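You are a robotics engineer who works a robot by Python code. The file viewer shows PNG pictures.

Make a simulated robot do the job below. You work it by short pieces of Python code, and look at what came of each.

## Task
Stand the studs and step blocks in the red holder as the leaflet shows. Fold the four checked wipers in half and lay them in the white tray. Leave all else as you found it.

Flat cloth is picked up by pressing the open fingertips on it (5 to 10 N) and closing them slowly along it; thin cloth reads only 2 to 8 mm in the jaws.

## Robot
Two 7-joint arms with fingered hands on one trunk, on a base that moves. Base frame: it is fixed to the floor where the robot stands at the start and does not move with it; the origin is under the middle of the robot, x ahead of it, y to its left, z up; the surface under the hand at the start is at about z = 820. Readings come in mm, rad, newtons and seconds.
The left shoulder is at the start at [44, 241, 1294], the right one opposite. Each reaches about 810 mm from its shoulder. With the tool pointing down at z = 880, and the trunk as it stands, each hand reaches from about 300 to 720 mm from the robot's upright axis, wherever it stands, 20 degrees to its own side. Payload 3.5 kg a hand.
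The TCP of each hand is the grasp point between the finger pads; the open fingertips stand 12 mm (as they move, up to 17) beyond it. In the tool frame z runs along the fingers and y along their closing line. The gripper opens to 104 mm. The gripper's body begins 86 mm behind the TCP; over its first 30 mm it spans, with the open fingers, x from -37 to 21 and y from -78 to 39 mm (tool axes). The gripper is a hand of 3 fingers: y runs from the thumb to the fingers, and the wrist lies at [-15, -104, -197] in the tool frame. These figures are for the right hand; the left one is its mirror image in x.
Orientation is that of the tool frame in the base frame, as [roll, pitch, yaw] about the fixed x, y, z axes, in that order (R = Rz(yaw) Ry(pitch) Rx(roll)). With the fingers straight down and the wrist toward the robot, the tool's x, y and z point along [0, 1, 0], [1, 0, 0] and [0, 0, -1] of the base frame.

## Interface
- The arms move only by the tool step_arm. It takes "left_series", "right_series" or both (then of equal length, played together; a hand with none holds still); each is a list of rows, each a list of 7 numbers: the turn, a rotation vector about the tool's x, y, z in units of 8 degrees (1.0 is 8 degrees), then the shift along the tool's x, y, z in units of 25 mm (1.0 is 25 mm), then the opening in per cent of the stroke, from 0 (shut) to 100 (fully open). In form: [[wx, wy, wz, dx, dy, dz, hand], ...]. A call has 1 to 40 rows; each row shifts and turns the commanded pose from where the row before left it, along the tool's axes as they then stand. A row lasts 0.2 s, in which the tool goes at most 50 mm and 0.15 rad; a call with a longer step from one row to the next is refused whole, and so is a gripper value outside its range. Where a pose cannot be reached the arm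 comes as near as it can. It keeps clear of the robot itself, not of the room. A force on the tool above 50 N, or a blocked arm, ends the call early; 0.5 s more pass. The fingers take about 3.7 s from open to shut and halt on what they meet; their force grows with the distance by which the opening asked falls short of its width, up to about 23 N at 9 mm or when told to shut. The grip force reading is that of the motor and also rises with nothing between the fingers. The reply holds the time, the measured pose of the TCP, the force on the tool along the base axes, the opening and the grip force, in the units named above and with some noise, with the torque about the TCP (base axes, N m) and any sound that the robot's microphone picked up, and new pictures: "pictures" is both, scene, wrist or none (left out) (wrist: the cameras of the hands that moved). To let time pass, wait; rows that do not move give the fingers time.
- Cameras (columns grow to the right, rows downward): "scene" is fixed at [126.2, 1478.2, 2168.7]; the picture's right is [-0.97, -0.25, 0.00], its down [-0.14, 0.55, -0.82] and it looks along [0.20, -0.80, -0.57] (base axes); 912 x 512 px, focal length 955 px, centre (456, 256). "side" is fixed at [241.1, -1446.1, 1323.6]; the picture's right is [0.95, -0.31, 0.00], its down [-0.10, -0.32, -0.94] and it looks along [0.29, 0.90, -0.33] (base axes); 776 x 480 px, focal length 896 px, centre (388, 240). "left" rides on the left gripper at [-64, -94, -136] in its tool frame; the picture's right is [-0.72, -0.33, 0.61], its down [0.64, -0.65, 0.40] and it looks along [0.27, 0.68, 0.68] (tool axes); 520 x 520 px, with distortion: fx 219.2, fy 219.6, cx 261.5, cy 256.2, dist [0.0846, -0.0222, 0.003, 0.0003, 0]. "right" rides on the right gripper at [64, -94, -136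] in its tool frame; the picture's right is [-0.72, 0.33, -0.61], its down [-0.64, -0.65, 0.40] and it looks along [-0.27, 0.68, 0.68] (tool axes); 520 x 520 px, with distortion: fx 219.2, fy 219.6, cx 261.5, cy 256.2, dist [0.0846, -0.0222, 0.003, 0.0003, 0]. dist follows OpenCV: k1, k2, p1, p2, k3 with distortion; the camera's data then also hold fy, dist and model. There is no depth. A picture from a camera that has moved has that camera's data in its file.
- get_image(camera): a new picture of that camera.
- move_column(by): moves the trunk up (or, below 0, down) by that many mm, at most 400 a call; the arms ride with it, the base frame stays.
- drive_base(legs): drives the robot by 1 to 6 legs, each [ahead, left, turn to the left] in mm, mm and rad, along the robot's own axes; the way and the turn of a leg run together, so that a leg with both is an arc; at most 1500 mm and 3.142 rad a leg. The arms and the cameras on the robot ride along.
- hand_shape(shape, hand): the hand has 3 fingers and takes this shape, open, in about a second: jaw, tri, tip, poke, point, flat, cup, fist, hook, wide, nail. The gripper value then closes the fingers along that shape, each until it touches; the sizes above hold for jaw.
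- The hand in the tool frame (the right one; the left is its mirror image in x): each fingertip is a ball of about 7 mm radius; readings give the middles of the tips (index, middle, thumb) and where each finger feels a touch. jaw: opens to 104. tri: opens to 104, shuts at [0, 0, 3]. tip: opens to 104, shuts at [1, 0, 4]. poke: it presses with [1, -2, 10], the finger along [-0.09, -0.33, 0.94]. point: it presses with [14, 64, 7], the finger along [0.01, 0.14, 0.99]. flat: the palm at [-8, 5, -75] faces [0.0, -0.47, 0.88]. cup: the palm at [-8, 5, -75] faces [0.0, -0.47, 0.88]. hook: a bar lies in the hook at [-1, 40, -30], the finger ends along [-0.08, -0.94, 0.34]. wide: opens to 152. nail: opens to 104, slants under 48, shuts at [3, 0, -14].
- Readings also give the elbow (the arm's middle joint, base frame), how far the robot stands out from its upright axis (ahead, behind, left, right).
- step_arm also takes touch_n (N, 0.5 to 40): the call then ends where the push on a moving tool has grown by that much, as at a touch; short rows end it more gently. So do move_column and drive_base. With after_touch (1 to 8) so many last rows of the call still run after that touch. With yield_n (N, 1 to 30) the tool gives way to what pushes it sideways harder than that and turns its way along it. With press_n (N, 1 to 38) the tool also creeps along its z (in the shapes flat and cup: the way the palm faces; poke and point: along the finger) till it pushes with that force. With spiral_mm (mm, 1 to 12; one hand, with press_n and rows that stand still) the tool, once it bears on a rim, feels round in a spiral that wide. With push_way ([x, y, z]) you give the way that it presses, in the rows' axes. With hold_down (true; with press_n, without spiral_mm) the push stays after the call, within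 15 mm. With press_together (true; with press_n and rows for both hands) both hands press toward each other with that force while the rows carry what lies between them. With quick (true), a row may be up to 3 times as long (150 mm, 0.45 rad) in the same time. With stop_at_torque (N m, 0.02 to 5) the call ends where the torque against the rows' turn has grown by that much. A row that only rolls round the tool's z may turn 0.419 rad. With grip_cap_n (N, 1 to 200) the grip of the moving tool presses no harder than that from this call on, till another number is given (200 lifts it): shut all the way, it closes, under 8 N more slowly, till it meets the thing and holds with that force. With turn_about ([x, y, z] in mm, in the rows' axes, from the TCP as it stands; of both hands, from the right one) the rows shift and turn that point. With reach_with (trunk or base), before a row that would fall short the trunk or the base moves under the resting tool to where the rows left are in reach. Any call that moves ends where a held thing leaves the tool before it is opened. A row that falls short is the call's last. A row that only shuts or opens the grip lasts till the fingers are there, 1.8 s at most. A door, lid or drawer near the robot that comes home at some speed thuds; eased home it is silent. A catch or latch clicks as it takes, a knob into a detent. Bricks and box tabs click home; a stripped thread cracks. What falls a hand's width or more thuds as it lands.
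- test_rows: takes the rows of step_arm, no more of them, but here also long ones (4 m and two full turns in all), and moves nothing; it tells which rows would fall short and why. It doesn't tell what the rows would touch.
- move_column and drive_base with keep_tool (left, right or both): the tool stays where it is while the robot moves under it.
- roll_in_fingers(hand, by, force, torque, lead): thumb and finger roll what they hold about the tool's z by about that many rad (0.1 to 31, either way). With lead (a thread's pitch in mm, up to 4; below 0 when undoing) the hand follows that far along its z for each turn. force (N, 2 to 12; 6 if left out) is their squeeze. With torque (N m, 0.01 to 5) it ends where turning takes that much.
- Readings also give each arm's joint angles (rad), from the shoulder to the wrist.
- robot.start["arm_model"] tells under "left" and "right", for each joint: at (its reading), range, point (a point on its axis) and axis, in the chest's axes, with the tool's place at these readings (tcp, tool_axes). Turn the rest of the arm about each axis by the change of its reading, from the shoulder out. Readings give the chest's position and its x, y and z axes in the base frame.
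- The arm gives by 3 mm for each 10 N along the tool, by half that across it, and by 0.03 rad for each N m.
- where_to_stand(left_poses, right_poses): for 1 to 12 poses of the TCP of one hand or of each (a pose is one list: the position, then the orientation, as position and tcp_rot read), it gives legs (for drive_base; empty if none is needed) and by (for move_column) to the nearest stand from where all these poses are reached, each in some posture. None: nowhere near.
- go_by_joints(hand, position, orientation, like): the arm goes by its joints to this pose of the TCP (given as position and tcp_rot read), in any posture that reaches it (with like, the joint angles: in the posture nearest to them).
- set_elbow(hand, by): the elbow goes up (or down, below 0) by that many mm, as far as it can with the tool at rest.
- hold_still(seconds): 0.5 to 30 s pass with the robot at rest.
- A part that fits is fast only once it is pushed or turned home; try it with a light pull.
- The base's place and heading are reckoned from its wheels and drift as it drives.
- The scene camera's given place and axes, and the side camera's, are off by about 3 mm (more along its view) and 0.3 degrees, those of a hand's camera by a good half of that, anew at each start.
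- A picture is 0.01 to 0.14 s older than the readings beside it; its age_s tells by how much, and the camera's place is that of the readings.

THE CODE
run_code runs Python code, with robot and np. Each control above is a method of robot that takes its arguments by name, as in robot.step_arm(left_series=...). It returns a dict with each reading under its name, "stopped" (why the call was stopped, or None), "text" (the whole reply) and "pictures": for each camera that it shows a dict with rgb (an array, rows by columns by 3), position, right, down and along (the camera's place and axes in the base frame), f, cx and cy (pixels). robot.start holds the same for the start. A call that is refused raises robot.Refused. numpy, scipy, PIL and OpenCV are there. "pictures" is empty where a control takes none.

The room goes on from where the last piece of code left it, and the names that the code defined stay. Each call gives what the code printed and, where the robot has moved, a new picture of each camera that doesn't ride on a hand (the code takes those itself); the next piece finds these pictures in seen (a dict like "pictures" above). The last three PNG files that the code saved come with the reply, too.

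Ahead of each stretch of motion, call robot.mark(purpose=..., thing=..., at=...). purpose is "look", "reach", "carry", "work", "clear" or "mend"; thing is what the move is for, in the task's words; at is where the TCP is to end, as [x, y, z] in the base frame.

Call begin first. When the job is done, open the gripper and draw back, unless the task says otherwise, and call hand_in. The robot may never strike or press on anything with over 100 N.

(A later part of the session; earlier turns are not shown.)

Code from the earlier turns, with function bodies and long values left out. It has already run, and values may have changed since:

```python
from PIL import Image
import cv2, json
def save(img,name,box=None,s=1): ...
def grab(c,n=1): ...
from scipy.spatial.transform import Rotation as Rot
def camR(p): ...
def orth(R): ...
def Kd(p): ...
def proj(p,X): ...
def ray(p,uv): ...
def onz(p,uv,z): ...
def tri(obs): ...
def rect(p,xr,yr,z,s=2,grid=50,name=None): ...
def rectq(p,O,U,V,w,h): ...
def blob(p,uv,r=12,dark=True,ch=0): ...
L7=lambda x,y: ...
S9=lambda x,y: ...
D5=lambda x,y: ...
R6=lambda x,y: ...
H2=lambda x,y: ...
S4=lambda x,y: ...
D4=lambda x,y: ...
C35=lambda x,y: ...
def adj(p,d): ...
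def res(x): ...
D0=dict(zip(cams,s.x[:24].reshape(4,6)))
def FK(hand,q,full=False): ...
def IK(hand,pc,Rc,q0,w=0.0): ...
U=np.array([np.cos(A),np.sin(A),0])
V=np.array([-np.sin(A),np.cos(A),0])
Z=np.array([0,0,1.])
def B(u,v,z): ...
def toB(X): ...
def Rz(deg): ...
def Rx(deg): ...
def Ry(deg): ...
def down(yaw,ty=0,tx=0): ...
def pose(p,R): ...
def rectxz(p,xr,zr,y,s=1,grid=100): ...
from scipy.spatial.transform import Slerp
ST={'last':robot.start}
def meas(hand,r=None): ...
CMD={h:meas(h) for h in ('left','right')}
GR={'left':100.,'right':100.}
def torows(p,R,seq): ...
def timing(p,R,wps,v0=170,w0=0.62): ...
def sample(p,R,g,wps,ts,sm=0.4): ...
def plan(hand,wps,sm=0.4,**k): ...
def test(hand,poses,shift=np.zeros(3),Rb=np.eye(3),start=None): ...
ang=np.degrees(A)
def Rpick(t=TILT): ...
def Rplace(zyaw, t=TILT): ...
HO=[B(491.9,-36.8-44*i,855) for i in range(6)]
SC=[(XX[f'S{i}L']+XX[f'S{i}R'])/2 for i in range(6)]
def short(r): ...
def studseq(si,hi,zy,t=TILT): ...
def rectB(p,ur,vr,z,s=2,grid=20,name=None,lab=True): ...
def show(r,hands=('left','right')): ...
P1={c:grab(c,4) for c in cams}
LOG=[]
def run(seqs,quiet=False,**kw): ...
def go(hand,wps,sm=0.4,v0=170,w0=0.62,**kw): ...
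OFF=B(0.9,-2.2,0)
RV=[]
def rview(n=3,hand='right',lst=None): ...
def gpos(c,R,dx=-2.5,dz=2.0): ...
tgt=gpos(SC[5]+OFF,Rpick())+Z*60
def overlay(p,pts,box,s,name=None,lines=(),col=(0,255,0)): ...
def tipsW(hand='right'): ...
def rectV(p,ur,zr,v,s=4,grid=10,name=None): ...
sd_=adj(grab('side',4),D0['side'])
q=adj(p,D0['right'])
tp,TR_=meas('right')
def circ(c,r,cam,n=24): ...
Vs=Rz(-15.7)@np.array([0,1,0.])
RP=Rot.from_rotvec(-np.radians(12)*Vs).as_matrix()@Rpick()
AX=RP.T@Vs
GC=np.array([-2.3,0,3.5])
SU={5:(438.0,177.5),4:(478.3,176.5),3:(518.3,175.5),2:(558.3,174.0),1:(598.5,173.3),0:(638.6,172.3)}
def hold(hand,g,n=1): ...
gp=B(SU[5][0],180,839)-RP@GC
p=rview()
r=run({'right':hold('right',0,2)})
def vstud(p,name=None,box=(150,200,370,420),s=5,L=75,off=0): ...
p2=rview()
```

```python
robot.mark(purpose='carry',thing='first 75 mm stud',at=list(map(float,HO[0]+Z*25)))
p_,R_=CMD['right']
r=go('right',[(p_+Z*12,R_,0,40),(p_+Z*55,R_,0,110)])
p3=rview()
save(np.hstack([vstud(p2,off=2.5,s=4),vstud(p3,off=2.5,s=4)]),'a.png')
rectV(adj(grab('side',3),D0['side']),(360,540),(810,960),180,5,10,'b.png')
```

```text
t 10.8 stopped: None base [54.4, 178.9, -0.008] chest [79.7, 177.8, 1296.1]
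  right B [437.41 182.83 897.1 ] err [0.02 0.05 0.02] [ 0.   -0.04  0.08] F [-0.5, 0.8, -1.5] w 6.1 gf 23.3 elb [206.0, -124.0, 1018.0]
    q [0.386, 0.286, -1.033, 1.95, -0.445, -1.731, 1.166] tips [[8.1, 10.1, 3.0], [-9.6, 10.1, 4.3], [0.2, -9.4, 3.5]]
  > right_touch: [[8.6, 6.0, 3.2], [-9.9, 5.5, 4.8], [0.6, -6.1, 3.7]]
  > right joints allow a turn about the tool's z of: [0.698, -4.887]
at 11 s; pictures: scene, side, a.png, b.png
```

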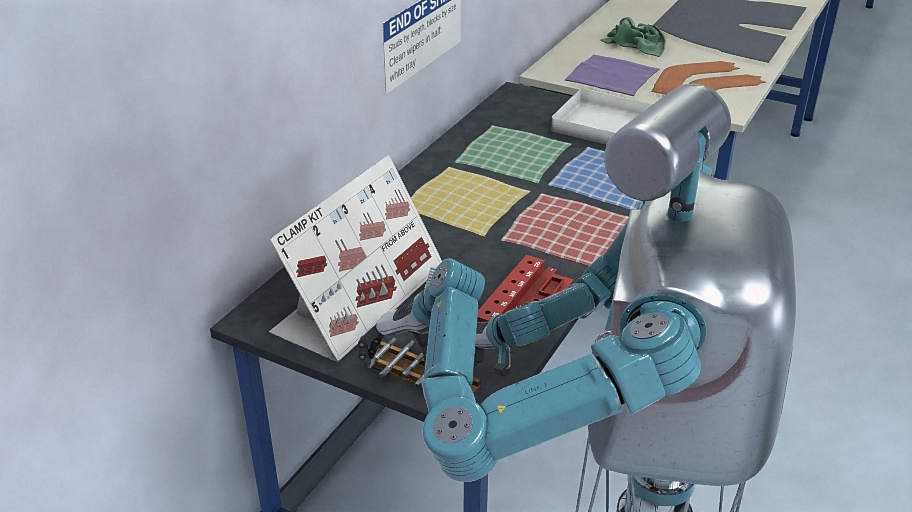

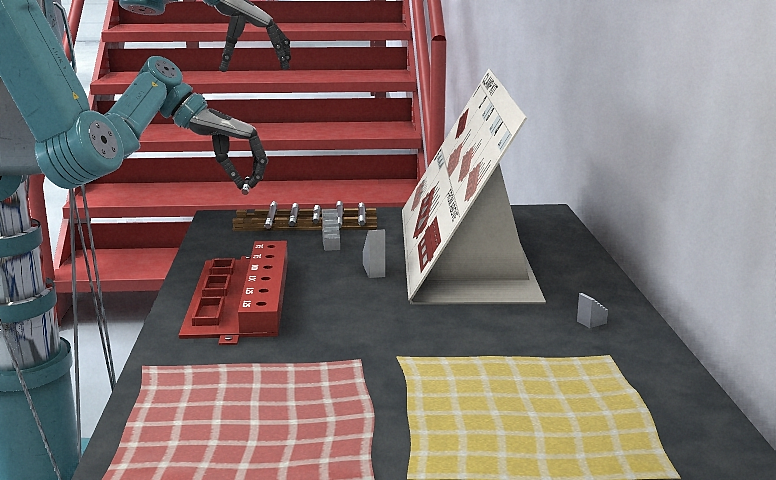

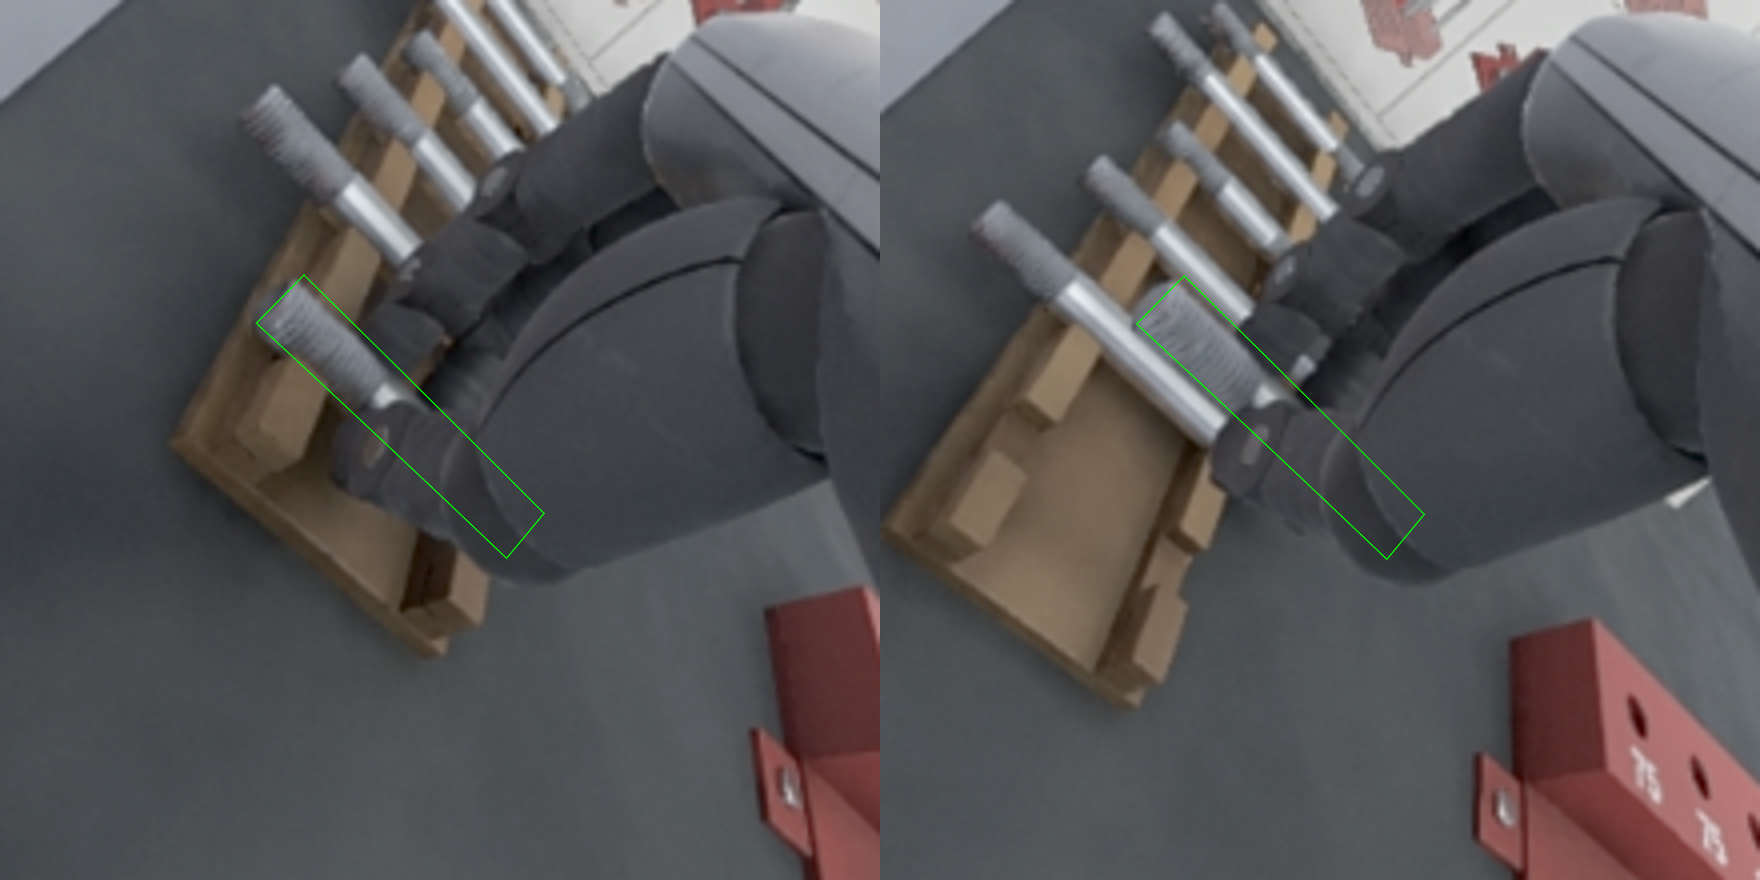

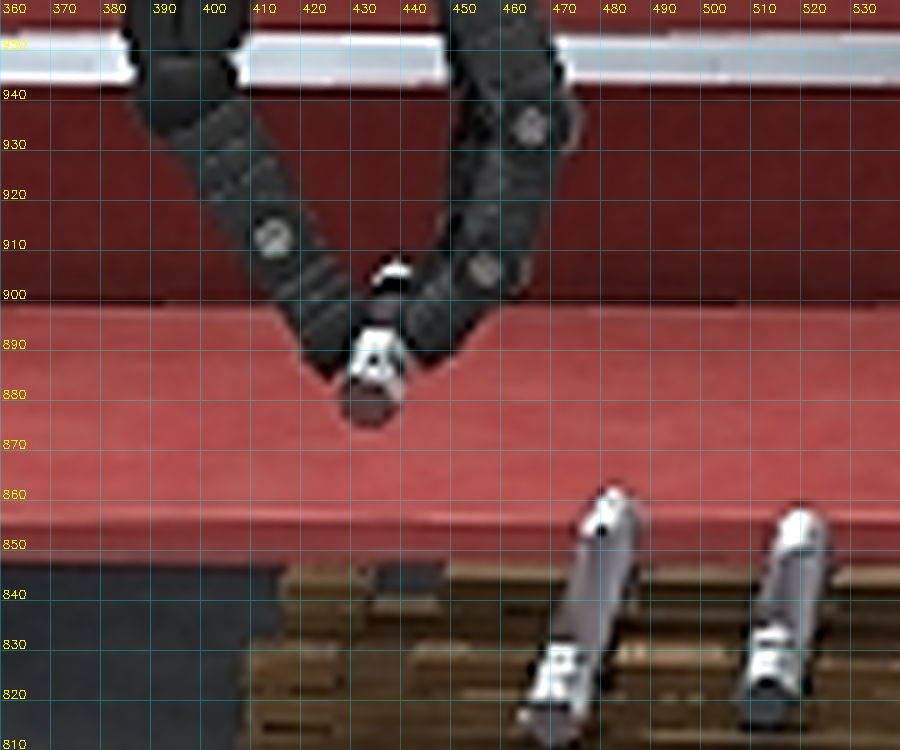

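```python
GC=np.array([-2.3,-0.2,4.3])
HO=[B(492.8,-39.0-44*i,855) for i in range(6)]
RPL=Rplace(28)
def slerp(Ra,Rb,t): return Slerp([0,1],Rot.from_matrix([Ra,Rb]))(t).as_matrix()
def tcp_for(bottom,R,dn,gc=None): return bottom-R@((GC if gc is None else gc)-AX*dn)
def check(hand,seq):
    rows=torows(*CMD[hand],seq); out=[]
    if len(rows)>40: rows=torows(*CMD[hand],seq[len(seq)%2-1::2] if len(seq)%2==0 else seq[::2])
    print(len(seq),'rows:',robot.test_rows(**{hand+'_series':rows})['text'].split('\n')[0])
def keypts(seq,pts,every=3):
    for k in list(range(0,len(seq)-1,every))+[len(seq)-1]:
        p,R,g=seq[k]; print(k,*[toB(p+R@np.array(x)).round(0) for x in pts])
p_,R_=CMD['right']; T=tcp_for(HO[0]+Z*12,RPL,40)
wps=[(0.5*p_+0.5*T+Z*50,slerp(R_,RPL,0.5),0),(T+Z*35,RPL,0),(T,RPL,0,60)]
seq=plan('right',wps,0.6); check('right',seq)
keypts(seq,[(0,0,0),GC-AX*40,(-15,-71,-153),(-15,-104,-197),(64,-94,-136)])
```

```text
20 rows: every row is in reach
0 [438. 180. 899.] [438. 137. 894.] [ 336.  186. 1034.] [ 295.  193. 1069.] [ 322.  263. 1003.]
3 [447. 143. 917.] [444. 102. 902.] [ 333.  125. 1042.] [ 289.  126. 1075.] [ 327.  208. 1031.]
6 [458.  94. 942.] [454.  62. 914.] [ 329.   52. 1043.] [ 282.   48. 1071.] [ 331.  134. 1059.]
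9 [469.  46. 952.] [466.  24. 915.] [ 326.  -11. 1022.] [ 276.  -18. 1042.] [ 333.   62. 1064.]
12 [481.  -2. 948.] [480. -11. 906.] [326. -61. 983.] [273. -68. 996.] [ 333.   -6. 1046.]
15 [489. -39. 937.] [492. -37. 894.] [328. -91. 945.] [274. -96. 952.] [ 334.  -54. 1020.]
18 [490. -42. 912.] [493. -39. 869.] [329. -93. 919.] [274. -98. 925.] [334. -57. 994.]
19 [490. -42. 910.] [493. -39. 867.] [329. -93. 916.] [274. -98. 922.] [334. -57. 992.]
at 11 s; pictures: scene, side
```

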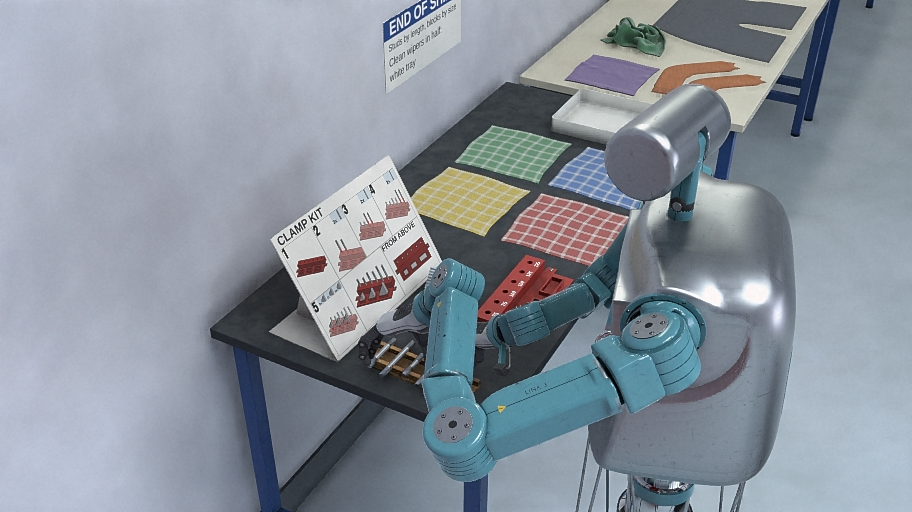

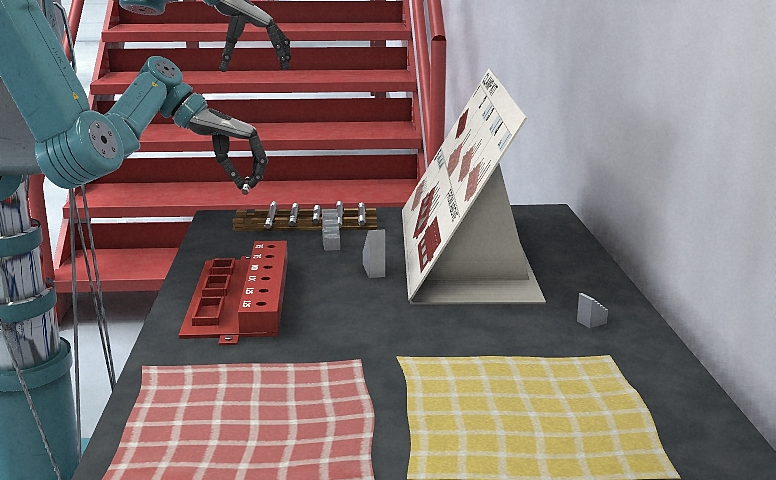

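```python
r=run({'right':seq})
p4=rview()
save(p4,'a.png',s=2.5)
q=adj(p4,D0['right'])
save(np.vstack([rectB(q,(440,540),(-280,20),855,4,10),np.pad(vstud(p4,off=2.5,s=4),((0,0),(0,320),(0,0)))]),'b.png')
sd_=adj(grab('side',4),D0['side']); sc_=adj(grab('scene',4),D0['scene'])
def ovfix(cam,hi,w=40,s=10,H=90):
    c=proj(cam,HOT[hi]+Z*30).astype(int); box=(c[0]-w,c[1]-w,c[0]+w,c[1]+w)
    d=np.cross(Z,HOT[hi]-cam['position']); d*=6/np.linalg.norm(d)
    return overlay(cam,[],box,s,None,[[HOT[hi]+d,HOT[hi]+d+Z*H],[HOT[hi]-d,HOT[hi]-d+Z*H]])
HOT=[B(491.9,-36.8-44*i,855) for i in range(6)]
save(np.hstack([ovfix(sd_,0),ovfix(sc_,0)]),'c.png')
```

```text
t 14.4 stopped: stopped in row 13 (right hand): the held thing left the tool; the commanded pose is now the measured one base [54.4, 179.0, -0.008] chest [79.7, 177.8, 1295.5]
  right B [479.44   6.13 948.  ] err [ 1.7  49.06 38.12] [  4.34 -16.72  -9.96] F [-0.7, 1.4, -0.1] w 0.0 gf 5.7 elb [-29.0, -140.0, 1031.0]
    q [-0.483, 0.255, 0.066, 2.121, -0.386, -0.316, 1.84] tips [[5.8, 7.4, 3.7], [-11.9, 4.6, 3.4], [0.0, -5.6, 2.3]]
  > right joints allow a turn about the tool's z of: [2.443, -5.061]
  > heard: thud
  > stopped in row 13 (right hand): the held thing left the tool; the commanded pose is now the measured one
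at 14 s; pictures: scene, side, a.png, b.png, c.png
```

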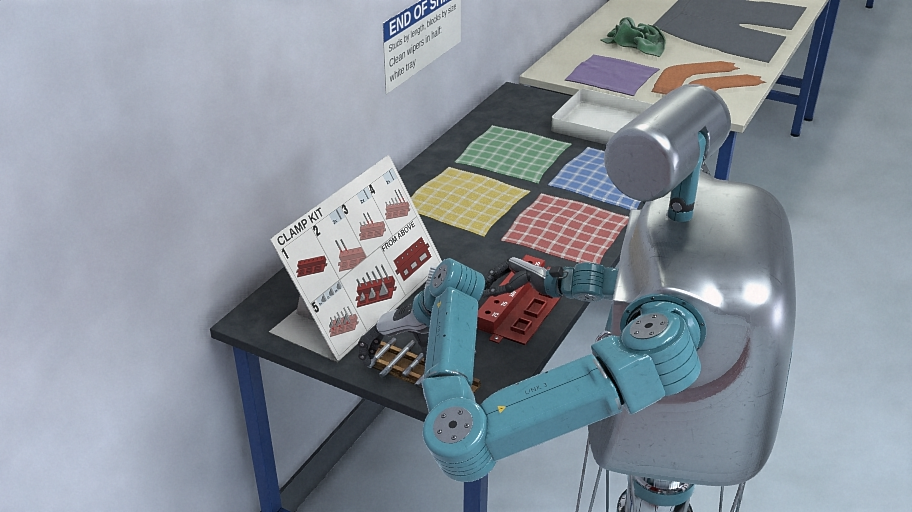

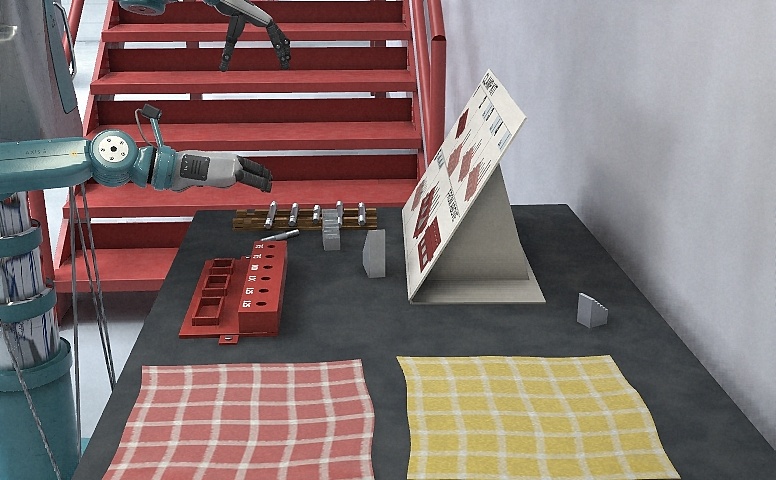

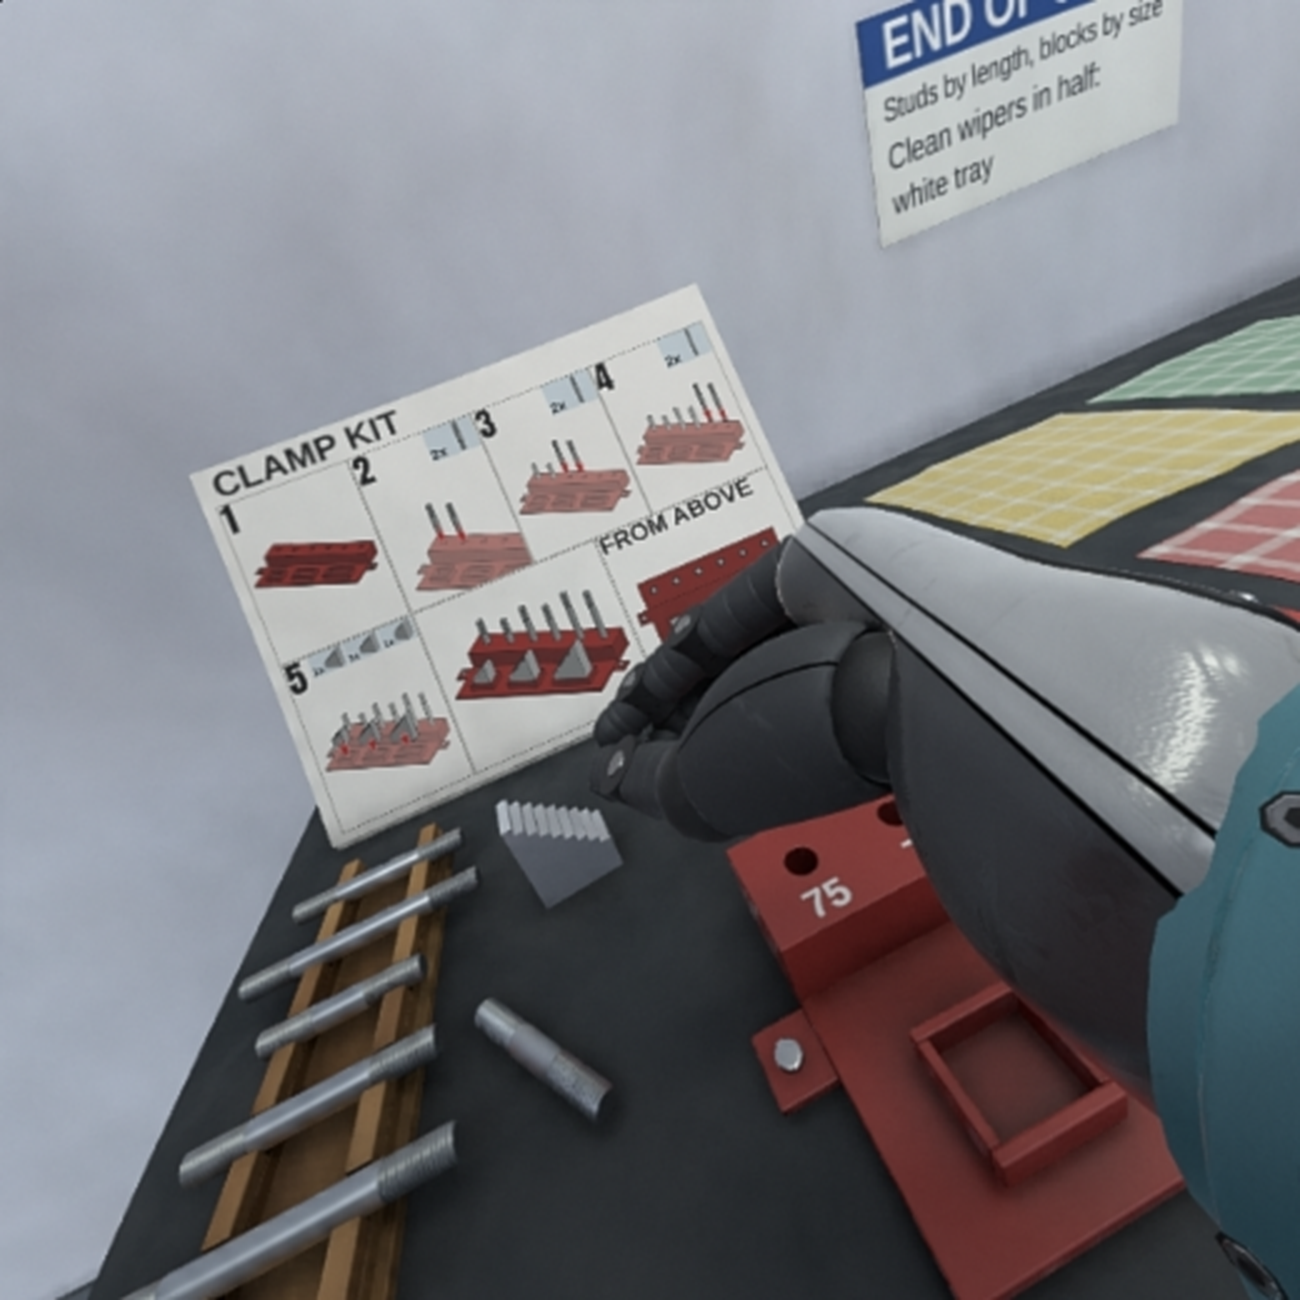

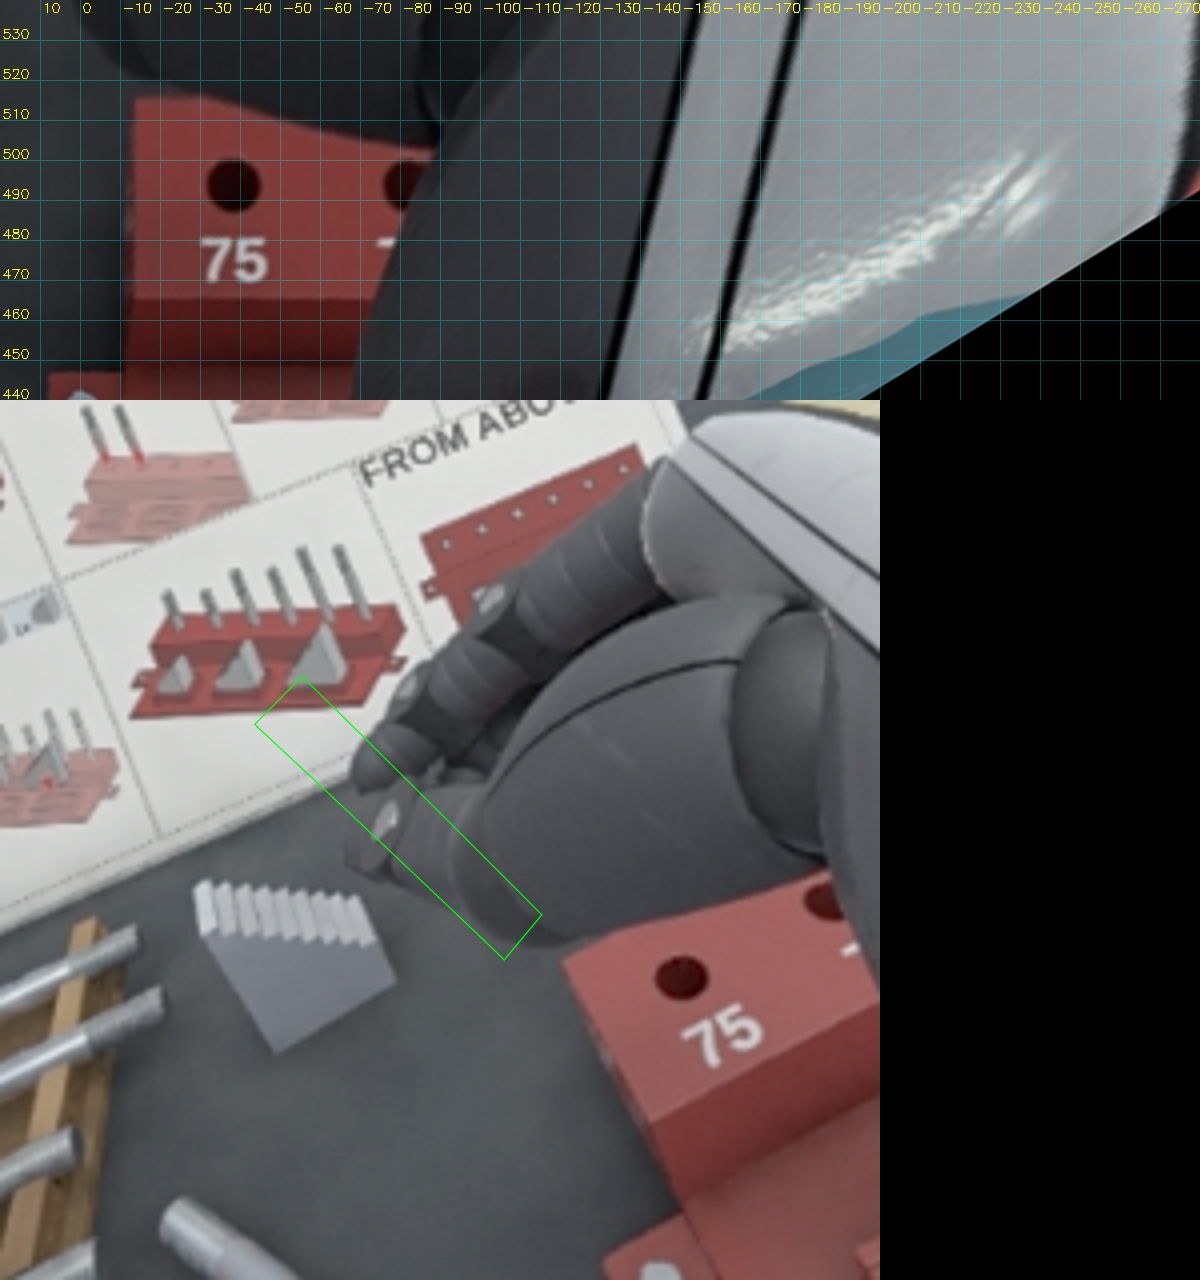

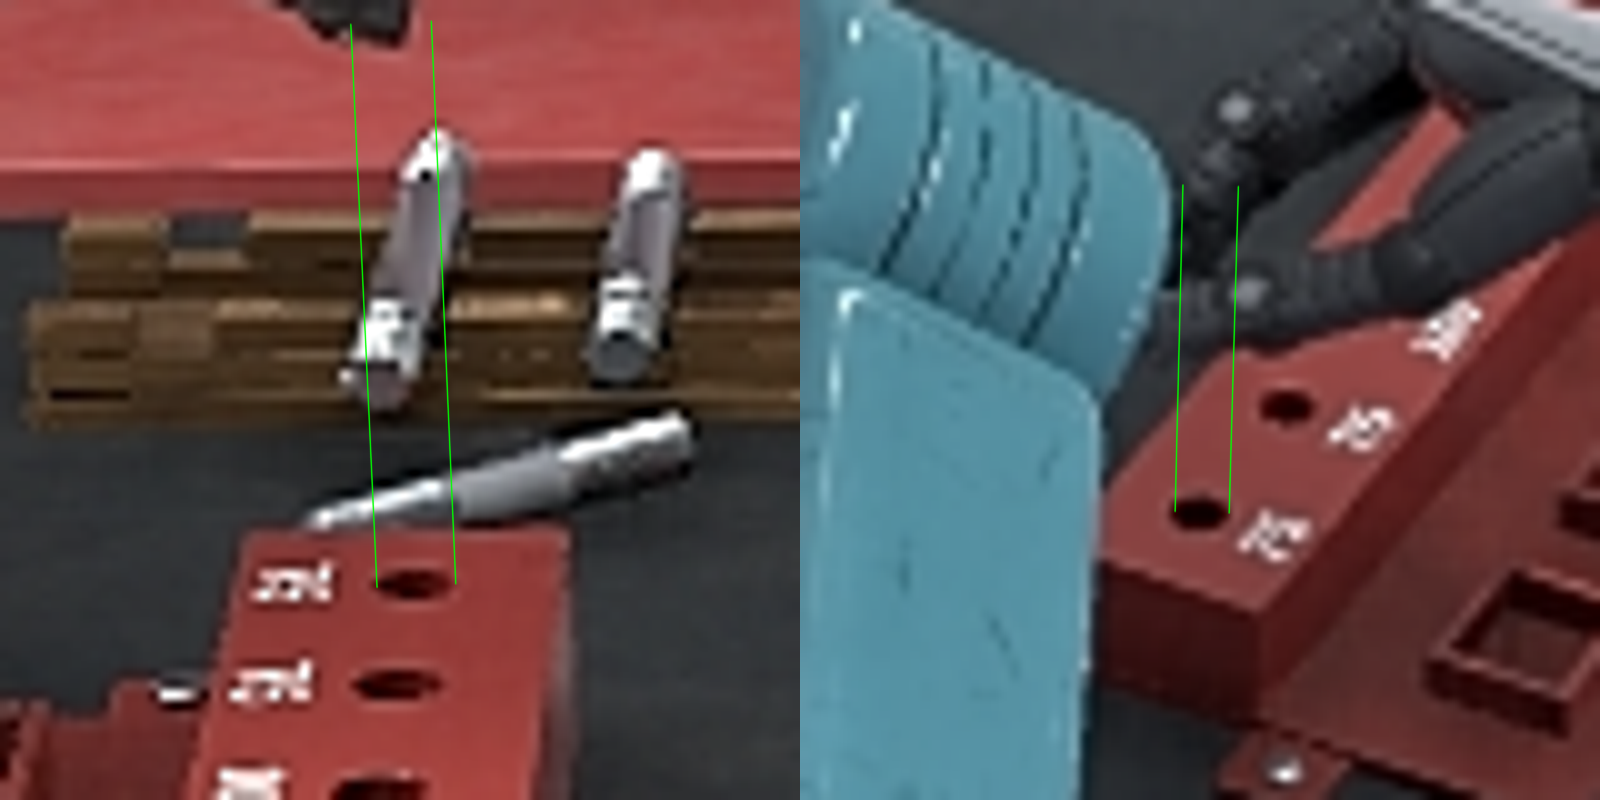

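```python
robot.mark(purpose='mend',thing='dropped 75 mm stud',at=list(map(float,B(497,75,830))))
q=adj(p4,D0['right'])
a=rectB(q,(420,640),(-20,260),826,4,10)
save(a,'a.png')
e1=tri([(q,(487/2.5,1014/2.5)),(sd_,tuple(proj(sd_,HOT[0]+Z*30).astype(int)-40+np.array([690,437])/10))]); print(toB(e1[0]),e1[1])
print(toB(onz(q,(485/2.5,1012/2.5),826)),toB(onz(q,(604/2.5,1103/2.5),826)))
d=np.abs(sd_['rgb'].astype(int)-P1['side']['rgb'].astype(int)).max(-1)
save(np.hstack([sd_['rgb'][190:350,170:420],np.stack([np.clip(d*4,0,255)]*3,-1)[190:350,170:420]]),'b.png',s=3.4)
for L in LOG[-4:]: print({k:v for k,v in L.items() if k.startswith('right') or k in('time',)})
```

```text
[527.15 111.16 826.61] [array([-0.8, -1.2]), array([-0.6,  0.7])]
[527.21 111.51 826.  ] [469.52  65.55 826.  ]
{'time': 7.7, 'right_position': [469.7, 68.6, 842.8], 'right_tcp_rot': [2.93, 0.137, 1.268], 'right_contact_force': [-0.8, 0.4, 1.1], 'right_moment': [-0.05, -0.07, 0.0], 'right_gripper_width': 21.1, 'right_grasp_force': 0.0, 'right_shape': 'jaw', 'right_fingertips': [[6.7, 16.8, 4.1], [-10.8, 18.1, 2.9], [0.1, -18.1, 2.9]], 'right_touch': [None, None, [4.3, -21.8, 11.5]], 'right_joint angles': [0.342, 0.279, -1.058, 1.784, -0.485, -1.581, 1.267], 'right_elbow': [193.0, -122.0, 1013.0], "right joints allow a turn about the tool's z of": [0.873, -4.712]}
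{'time': 9.1, 'right_position': [469.8, 68.2, 842.7], 'right_tcp_rot': [2.93, 0.137, 1.268], 'right_contact_force': [-0.9, 0.7, 0.7], 'right_mean force': [-0.51, 0.46, 0.31], 'right_moment': [-0.14, -0.13, -0.06], 'right_gripper_width': 6.7, 'right_grasp_force': 23.0, 'right_shape': 'jaw', 'right_fingertips': [[6.7, 10.0, 2.8], [-9.6, 10.1, 4.3], [0.5, -9.4, 1.7]], 'right_touch': [[6.7, 5.6, 4.3], [-10.0, 5.5, 5.0], [0.8, -4.9, 4.5]], 'right_joint angles': [0.342, 0.279, -1.058, 1.784, -0.485, -1.581, 1.267], 'right_elbow': [193.0, -122.0, 1013.0], "right joints allow a turn about the tool's z of": [0.873, -4.712]}
{'time': 10.8, 'right_position': [469.2, 67.9, 897.1], 'right_tcp_rot': [2.93, 0.137, 1.266], 'right_contact_force': [-0.5, 0.8, -1.5], 'right_moment': [-0.13, -0.16, -0.06], 'right_gripper_width': 6.1, 'right_grasp_force': 23.3, 'right_shape': 'jaw', 'right_fingertips': [[8.1, 10.1, 3.0], [-9.6, 10.1, 4.3], [0.2, -9.4, 3.5]], 'right_touch': [[8.6, 6.0, 3.2], [-9.9, 5.5, 4.8], [0.6, -6.1, 3.7]], 'right_joint angles': [0.386, 0.286, -1.033, 1.95, -0.445, -1.731, 1.166], 'right_elbow': [206.0, -124.0, 1018.0], "right joints allow a turn about the tool's z of": [0.698, -4.887]}
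{'time': 14.4, 'right_position': [465.8, -113.7, 948.0], 'right_tcp_rot': [2.813, -1.108, 0.907], 'right_contact_force': [-0.7, 1.4, -0.1], 'right_moment': [-0.14, 0.01, -0.11], 'right_gripper_width': 0.0, 'right_grasp_force': 5.7, 'right_shape': 'jaw', 'right_fingertips': [[5.8, 7.4, 3.7], [-11.9, 4.6, 3.4], [0.0, -5.6, 2.3]], 'right_joint angles': [-0.483, 0.255, 0.066, 2.121, -0.386, -0.316, 1.84], 'right_elbow': [-29.0, -140.0, 1031.0], "right joints allow a turn about the tool's z of": [2.443, -5.061]}
at 14 s; pictures: a.png, b.png
```

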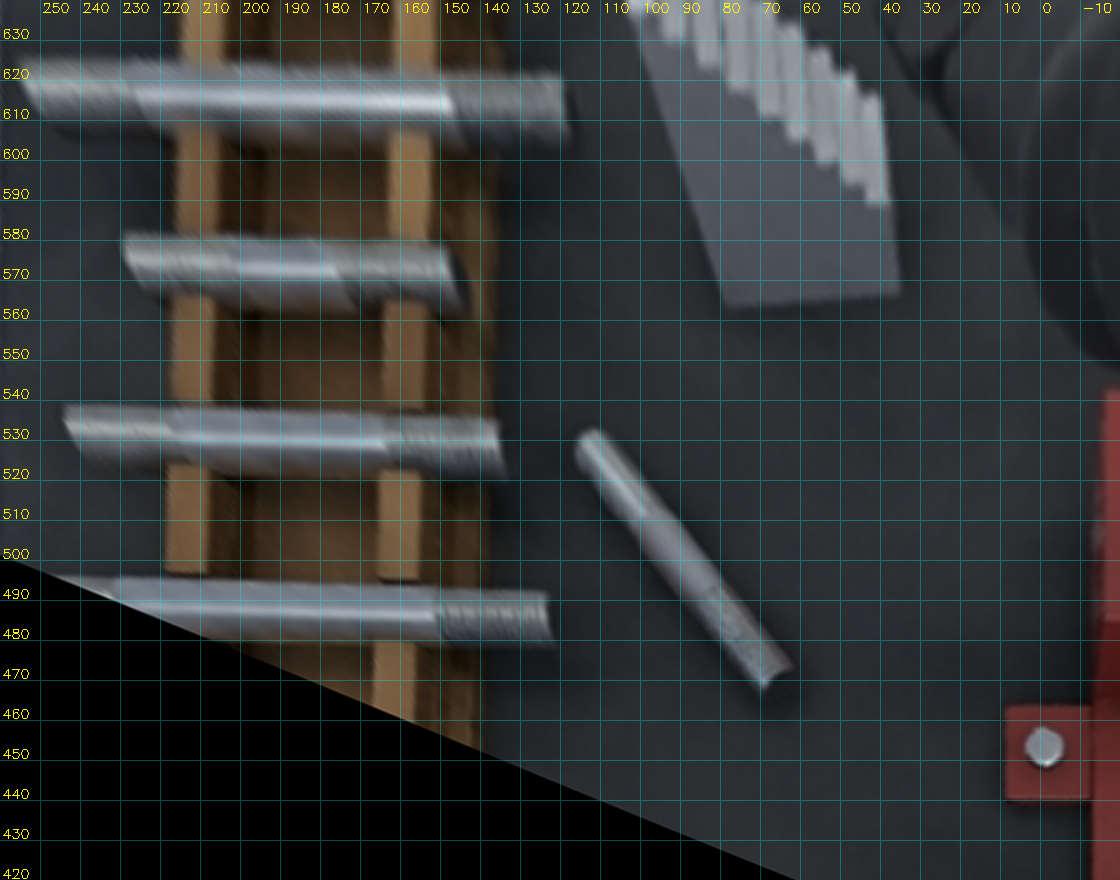

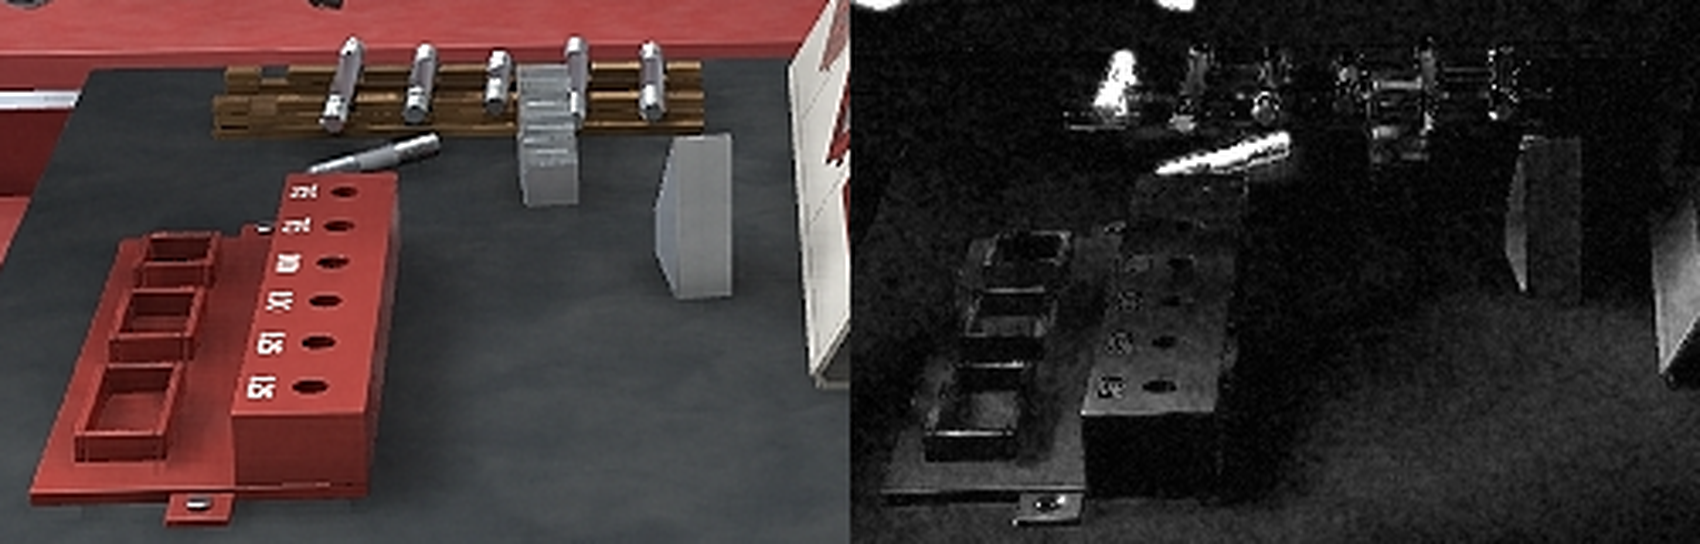

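```python
c0=B(499,88.7,826); psi=38.7-90
RG=down(ang+psi)
T=c0-RG@np.array([-2.3+1.5,-2.0,0]); T[2]=875
p_,R_=CMD['right']
seq=plan('right',[(T+Z*45,slerp(R_,RG,0.85),21),(T,RG,21,70)],0.5); check('right',seq+[(T-Z*45,RG,21)])
keypts(seq,[(0,0,0),(0,45,-40),(-15,-71,-153),(-15,-104,-197),(64,-94,-136)])
```

```text
15 rows: every row is in reach
0 [480.   8. 947.] [489. -46. 971.] [327. -50. 992.] [ 275.  -56. 1007.] [ 337.    9. 1051.]
3 [487.  33. 939.] [498. -17. 970.] [ 347.   -3. 1027.] [ 299.   -2. 1055.] [ 372.   65. 1071.]
6 [494.  63. 928.] [512.  19. 966.] [ 384.   61. 1057.] [ 346.   72. 1095.] [ 424.  132. 1076.]
9 [501.  86. 911.] [525.  49. 951.] [ 425.  117. 1060.] [ 399.  138. 1103.] [ 472.  186. 1055.]
12 [501.  88. 878.] [529.  52. 918.] [ 443.  132. 1031.] [ 422.  158. 1075.] [ 491.  200. 1015.]
13 [501.  88. 875.] [529.  53. 915.] [ 445.  134. 1028.] [ 424.  159. 1072.] [ 492.  201. 1011.]
at 14 s; pictures: scene, side
```

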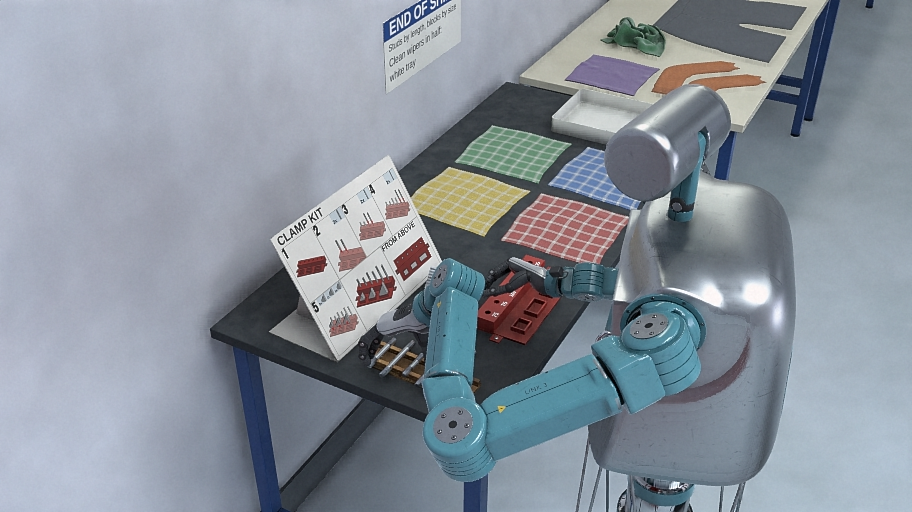

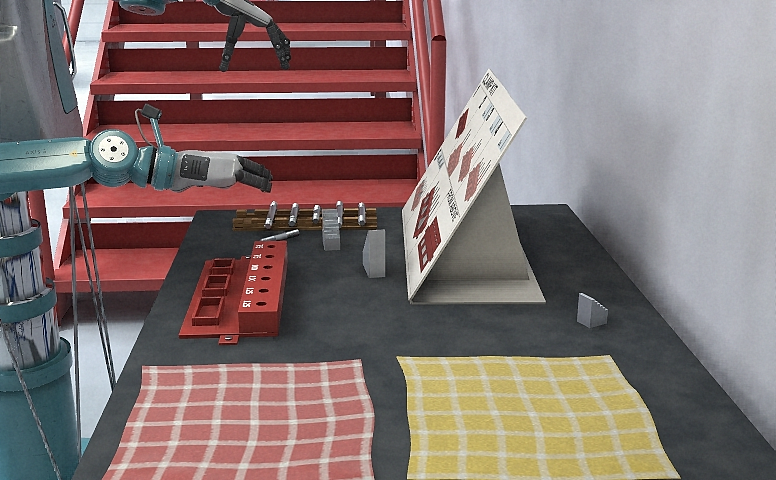

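```python
r=run({'right':seq})
p5=rview(); q=adj(p5,D0['right'])
a=rectB(q,(430,580),(10,170),826,6,10)
for t in tipsW():
    b=toB(t); cv2.circle(a,(int((170-b[1])*6),int((580-b[0])*6)),42,(0,255,0),1)
save(a,'a.png')
```

```text
t 17.6 stopped: None base [54.4, 178.9, -0.008] chest [79.6, 177.7, 1295.8]
  right B [500.89  87.97 874.9 ] err [ 0.1   0.32 -0.1 ] [-0.09  0.11 -0.16] F [0.2, -0.1, 0.0] w 20.2 gf 0.1 elb [206.0, -73.0, 1011.0]
    q [0.342, 0.077, -0.457, 1.681, -0.482, -1.859, 1.421] tips [[5.5, 17.7, 3.1], [-10.7, 18.4, 3.9], [-0.9, -18.3, 3.5]]
  > right joints allow a turn about the tool's z of: [0.524, -4.712]
at 18 s; pictures: scene, side, a.png
```

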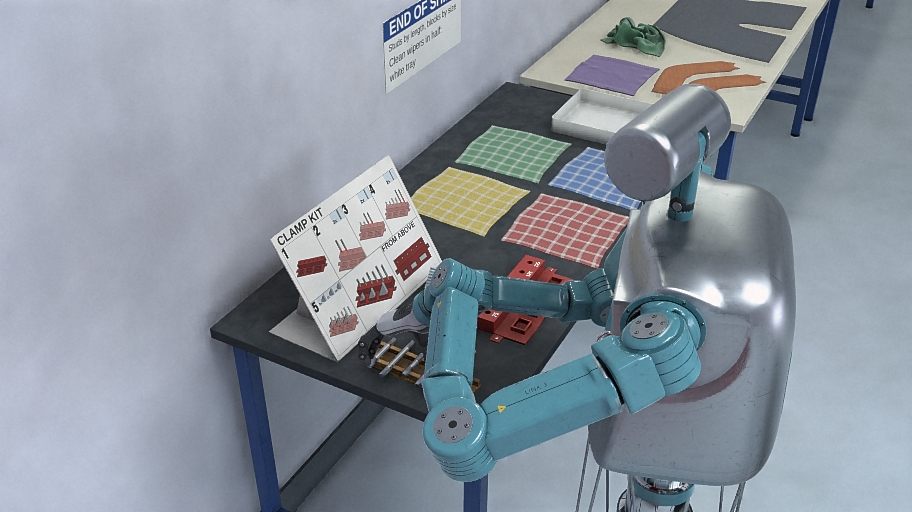

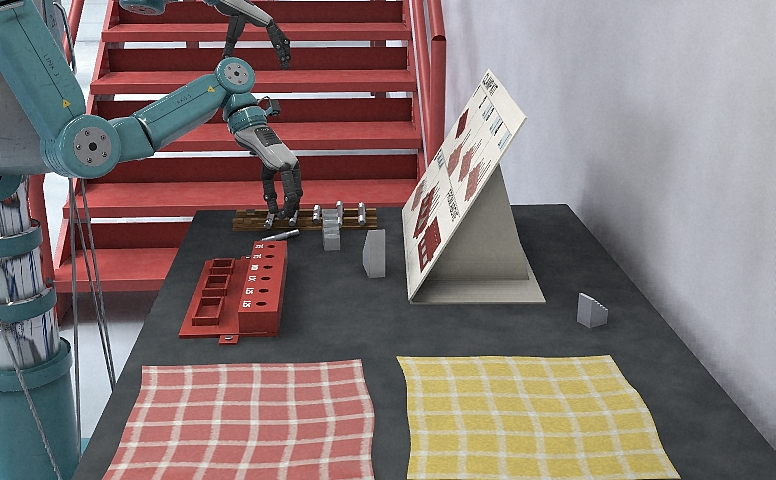

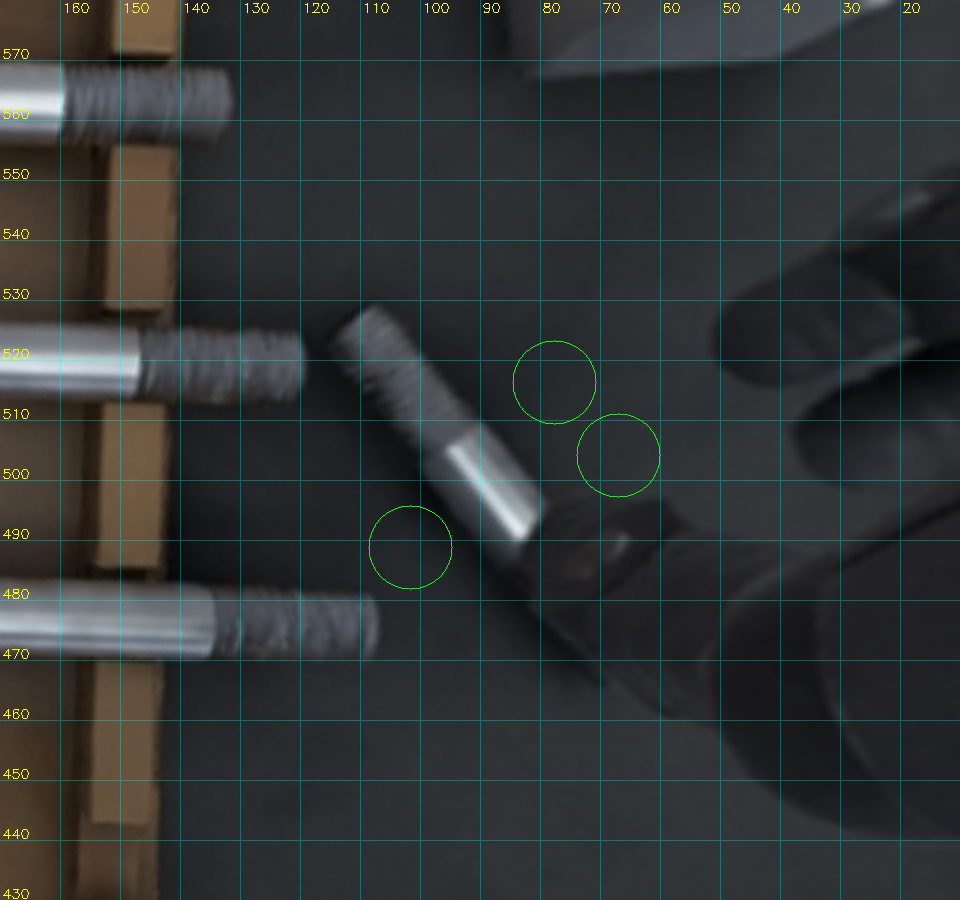

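```python
p_,R_=CMD['right']
T=p_+B(-0.6,0,0); T[2]=840
r=go('right',[(T,R_,21,70)],sm=0.2,quiet=True)
r=go('right',[(T-Z*12,R_,21,10)],sm=0.0+0.01,touch_n=3)
print(r['right_position'],r.get('right_touch'))
```

```text
t 20.7 stopped: stopped in row 7 (right hand): the force on the tool changed by as much as was asked; the commanded pose now lies on the row's line, as far along as the tool got base [54.4, 178.9, -0.008] chest [79.5, 177.8, 1295.8]
  right B [500.66  87.29 832.3 ] err [ 0.28 -0.43  4.3 ] [-0.02  0.11 -0.16] F [-0.3, -0.2, 0.1] w 21.4 gf 0.1 elb [197.0, -71.0, 1008.0]
    q [0.311, 0.066, -0.454, 1.56, -0.489, -1.73, 1.489] tips [[5.5, 17.7, 3.1], [-10.7, 18.4, 3.9], [0.5, -19.1, 2.9]]
  > right_touch: [-, -, [4.1, -22.0, 11.7]]
  > right joints allow a turn about the tool's z of: [1.92, -4.538]
  > stopped in row 7 (right hand): the force on the tool changed by as much as was asked; the commanded pose now lies on the row's line, as far along as the tool got
[506.6, -40.4, 832.3] [None, None, [4.1, -22.0, 11.7]]
at 21 s; pictures: scene, side
```

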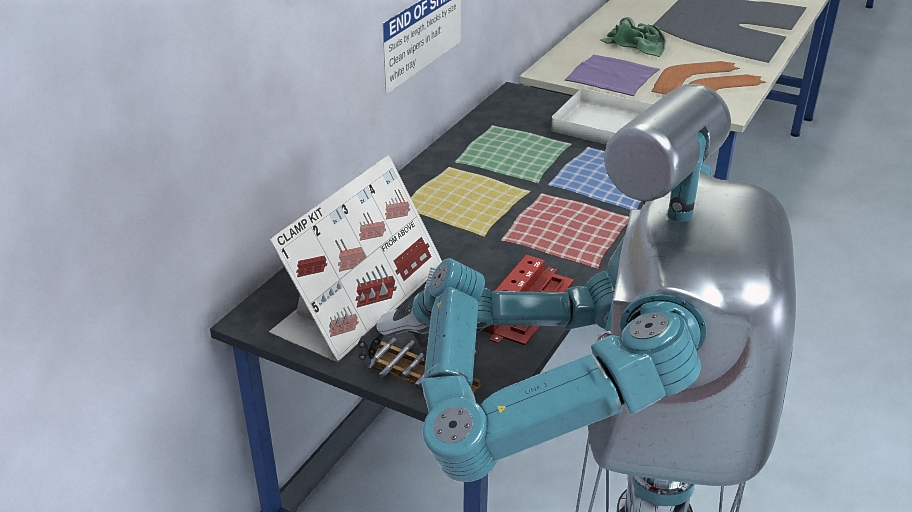

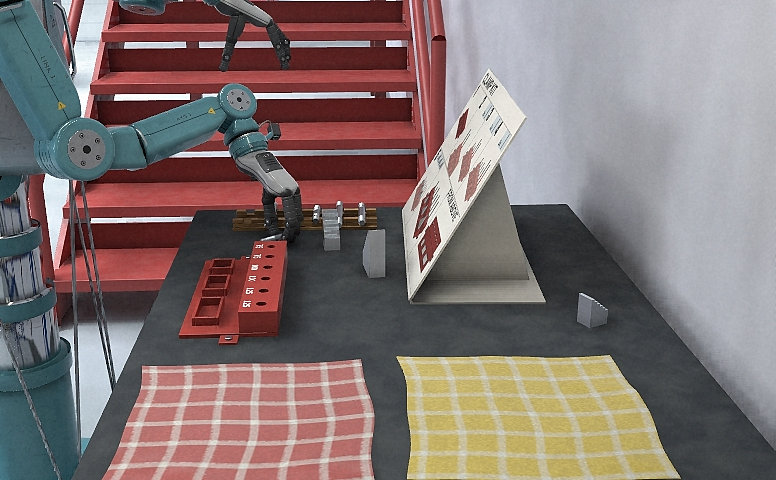

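```python
p_,R_=CMD['right']; yv=R_[:,1]
seq=[(p_,R_,21)]*2+[(p_-yv*1,R_,0),(p_-yv*2,R_,0)]+[(p_-yv*2,R_,0)]*5
r=run({'right':seq},press_n=3,grip_cap_n=7)
p6=rview()
save(vstud(p6,off=0,s=5),'a.png')
```

```text
t 22.7 stopped: None base [54.4, 178.9, -0.008] chest [79.5, 177.9, 1295.8]
  right B [499.06  89.46 832.5 ] err [-0.17  0.68  0.2 ] [0.   0.06 0.  ] F [0.1, 0.5, 2.4] w 3.8 gf 7.1 elb [196.0, -69.0, 1008.0]
    q [0.309, 0.063, -0.456, 1.562, -0.492, -1.733, 1.491] tips [[6.1, 7.5, 4.1], [-10.7, 8.5, 3.6], [-0.2, -12.3, 3.0]]
  > right_touch: [[5.9, 3.8, 5.1], [-10.9, 3.2, 5.0], [1.1, -9.7, 6.7]]
  > right joints allow a turn about the tool's z of: [1.92, -4.538]
at 23 s; pictures: scene, side, a.png
```

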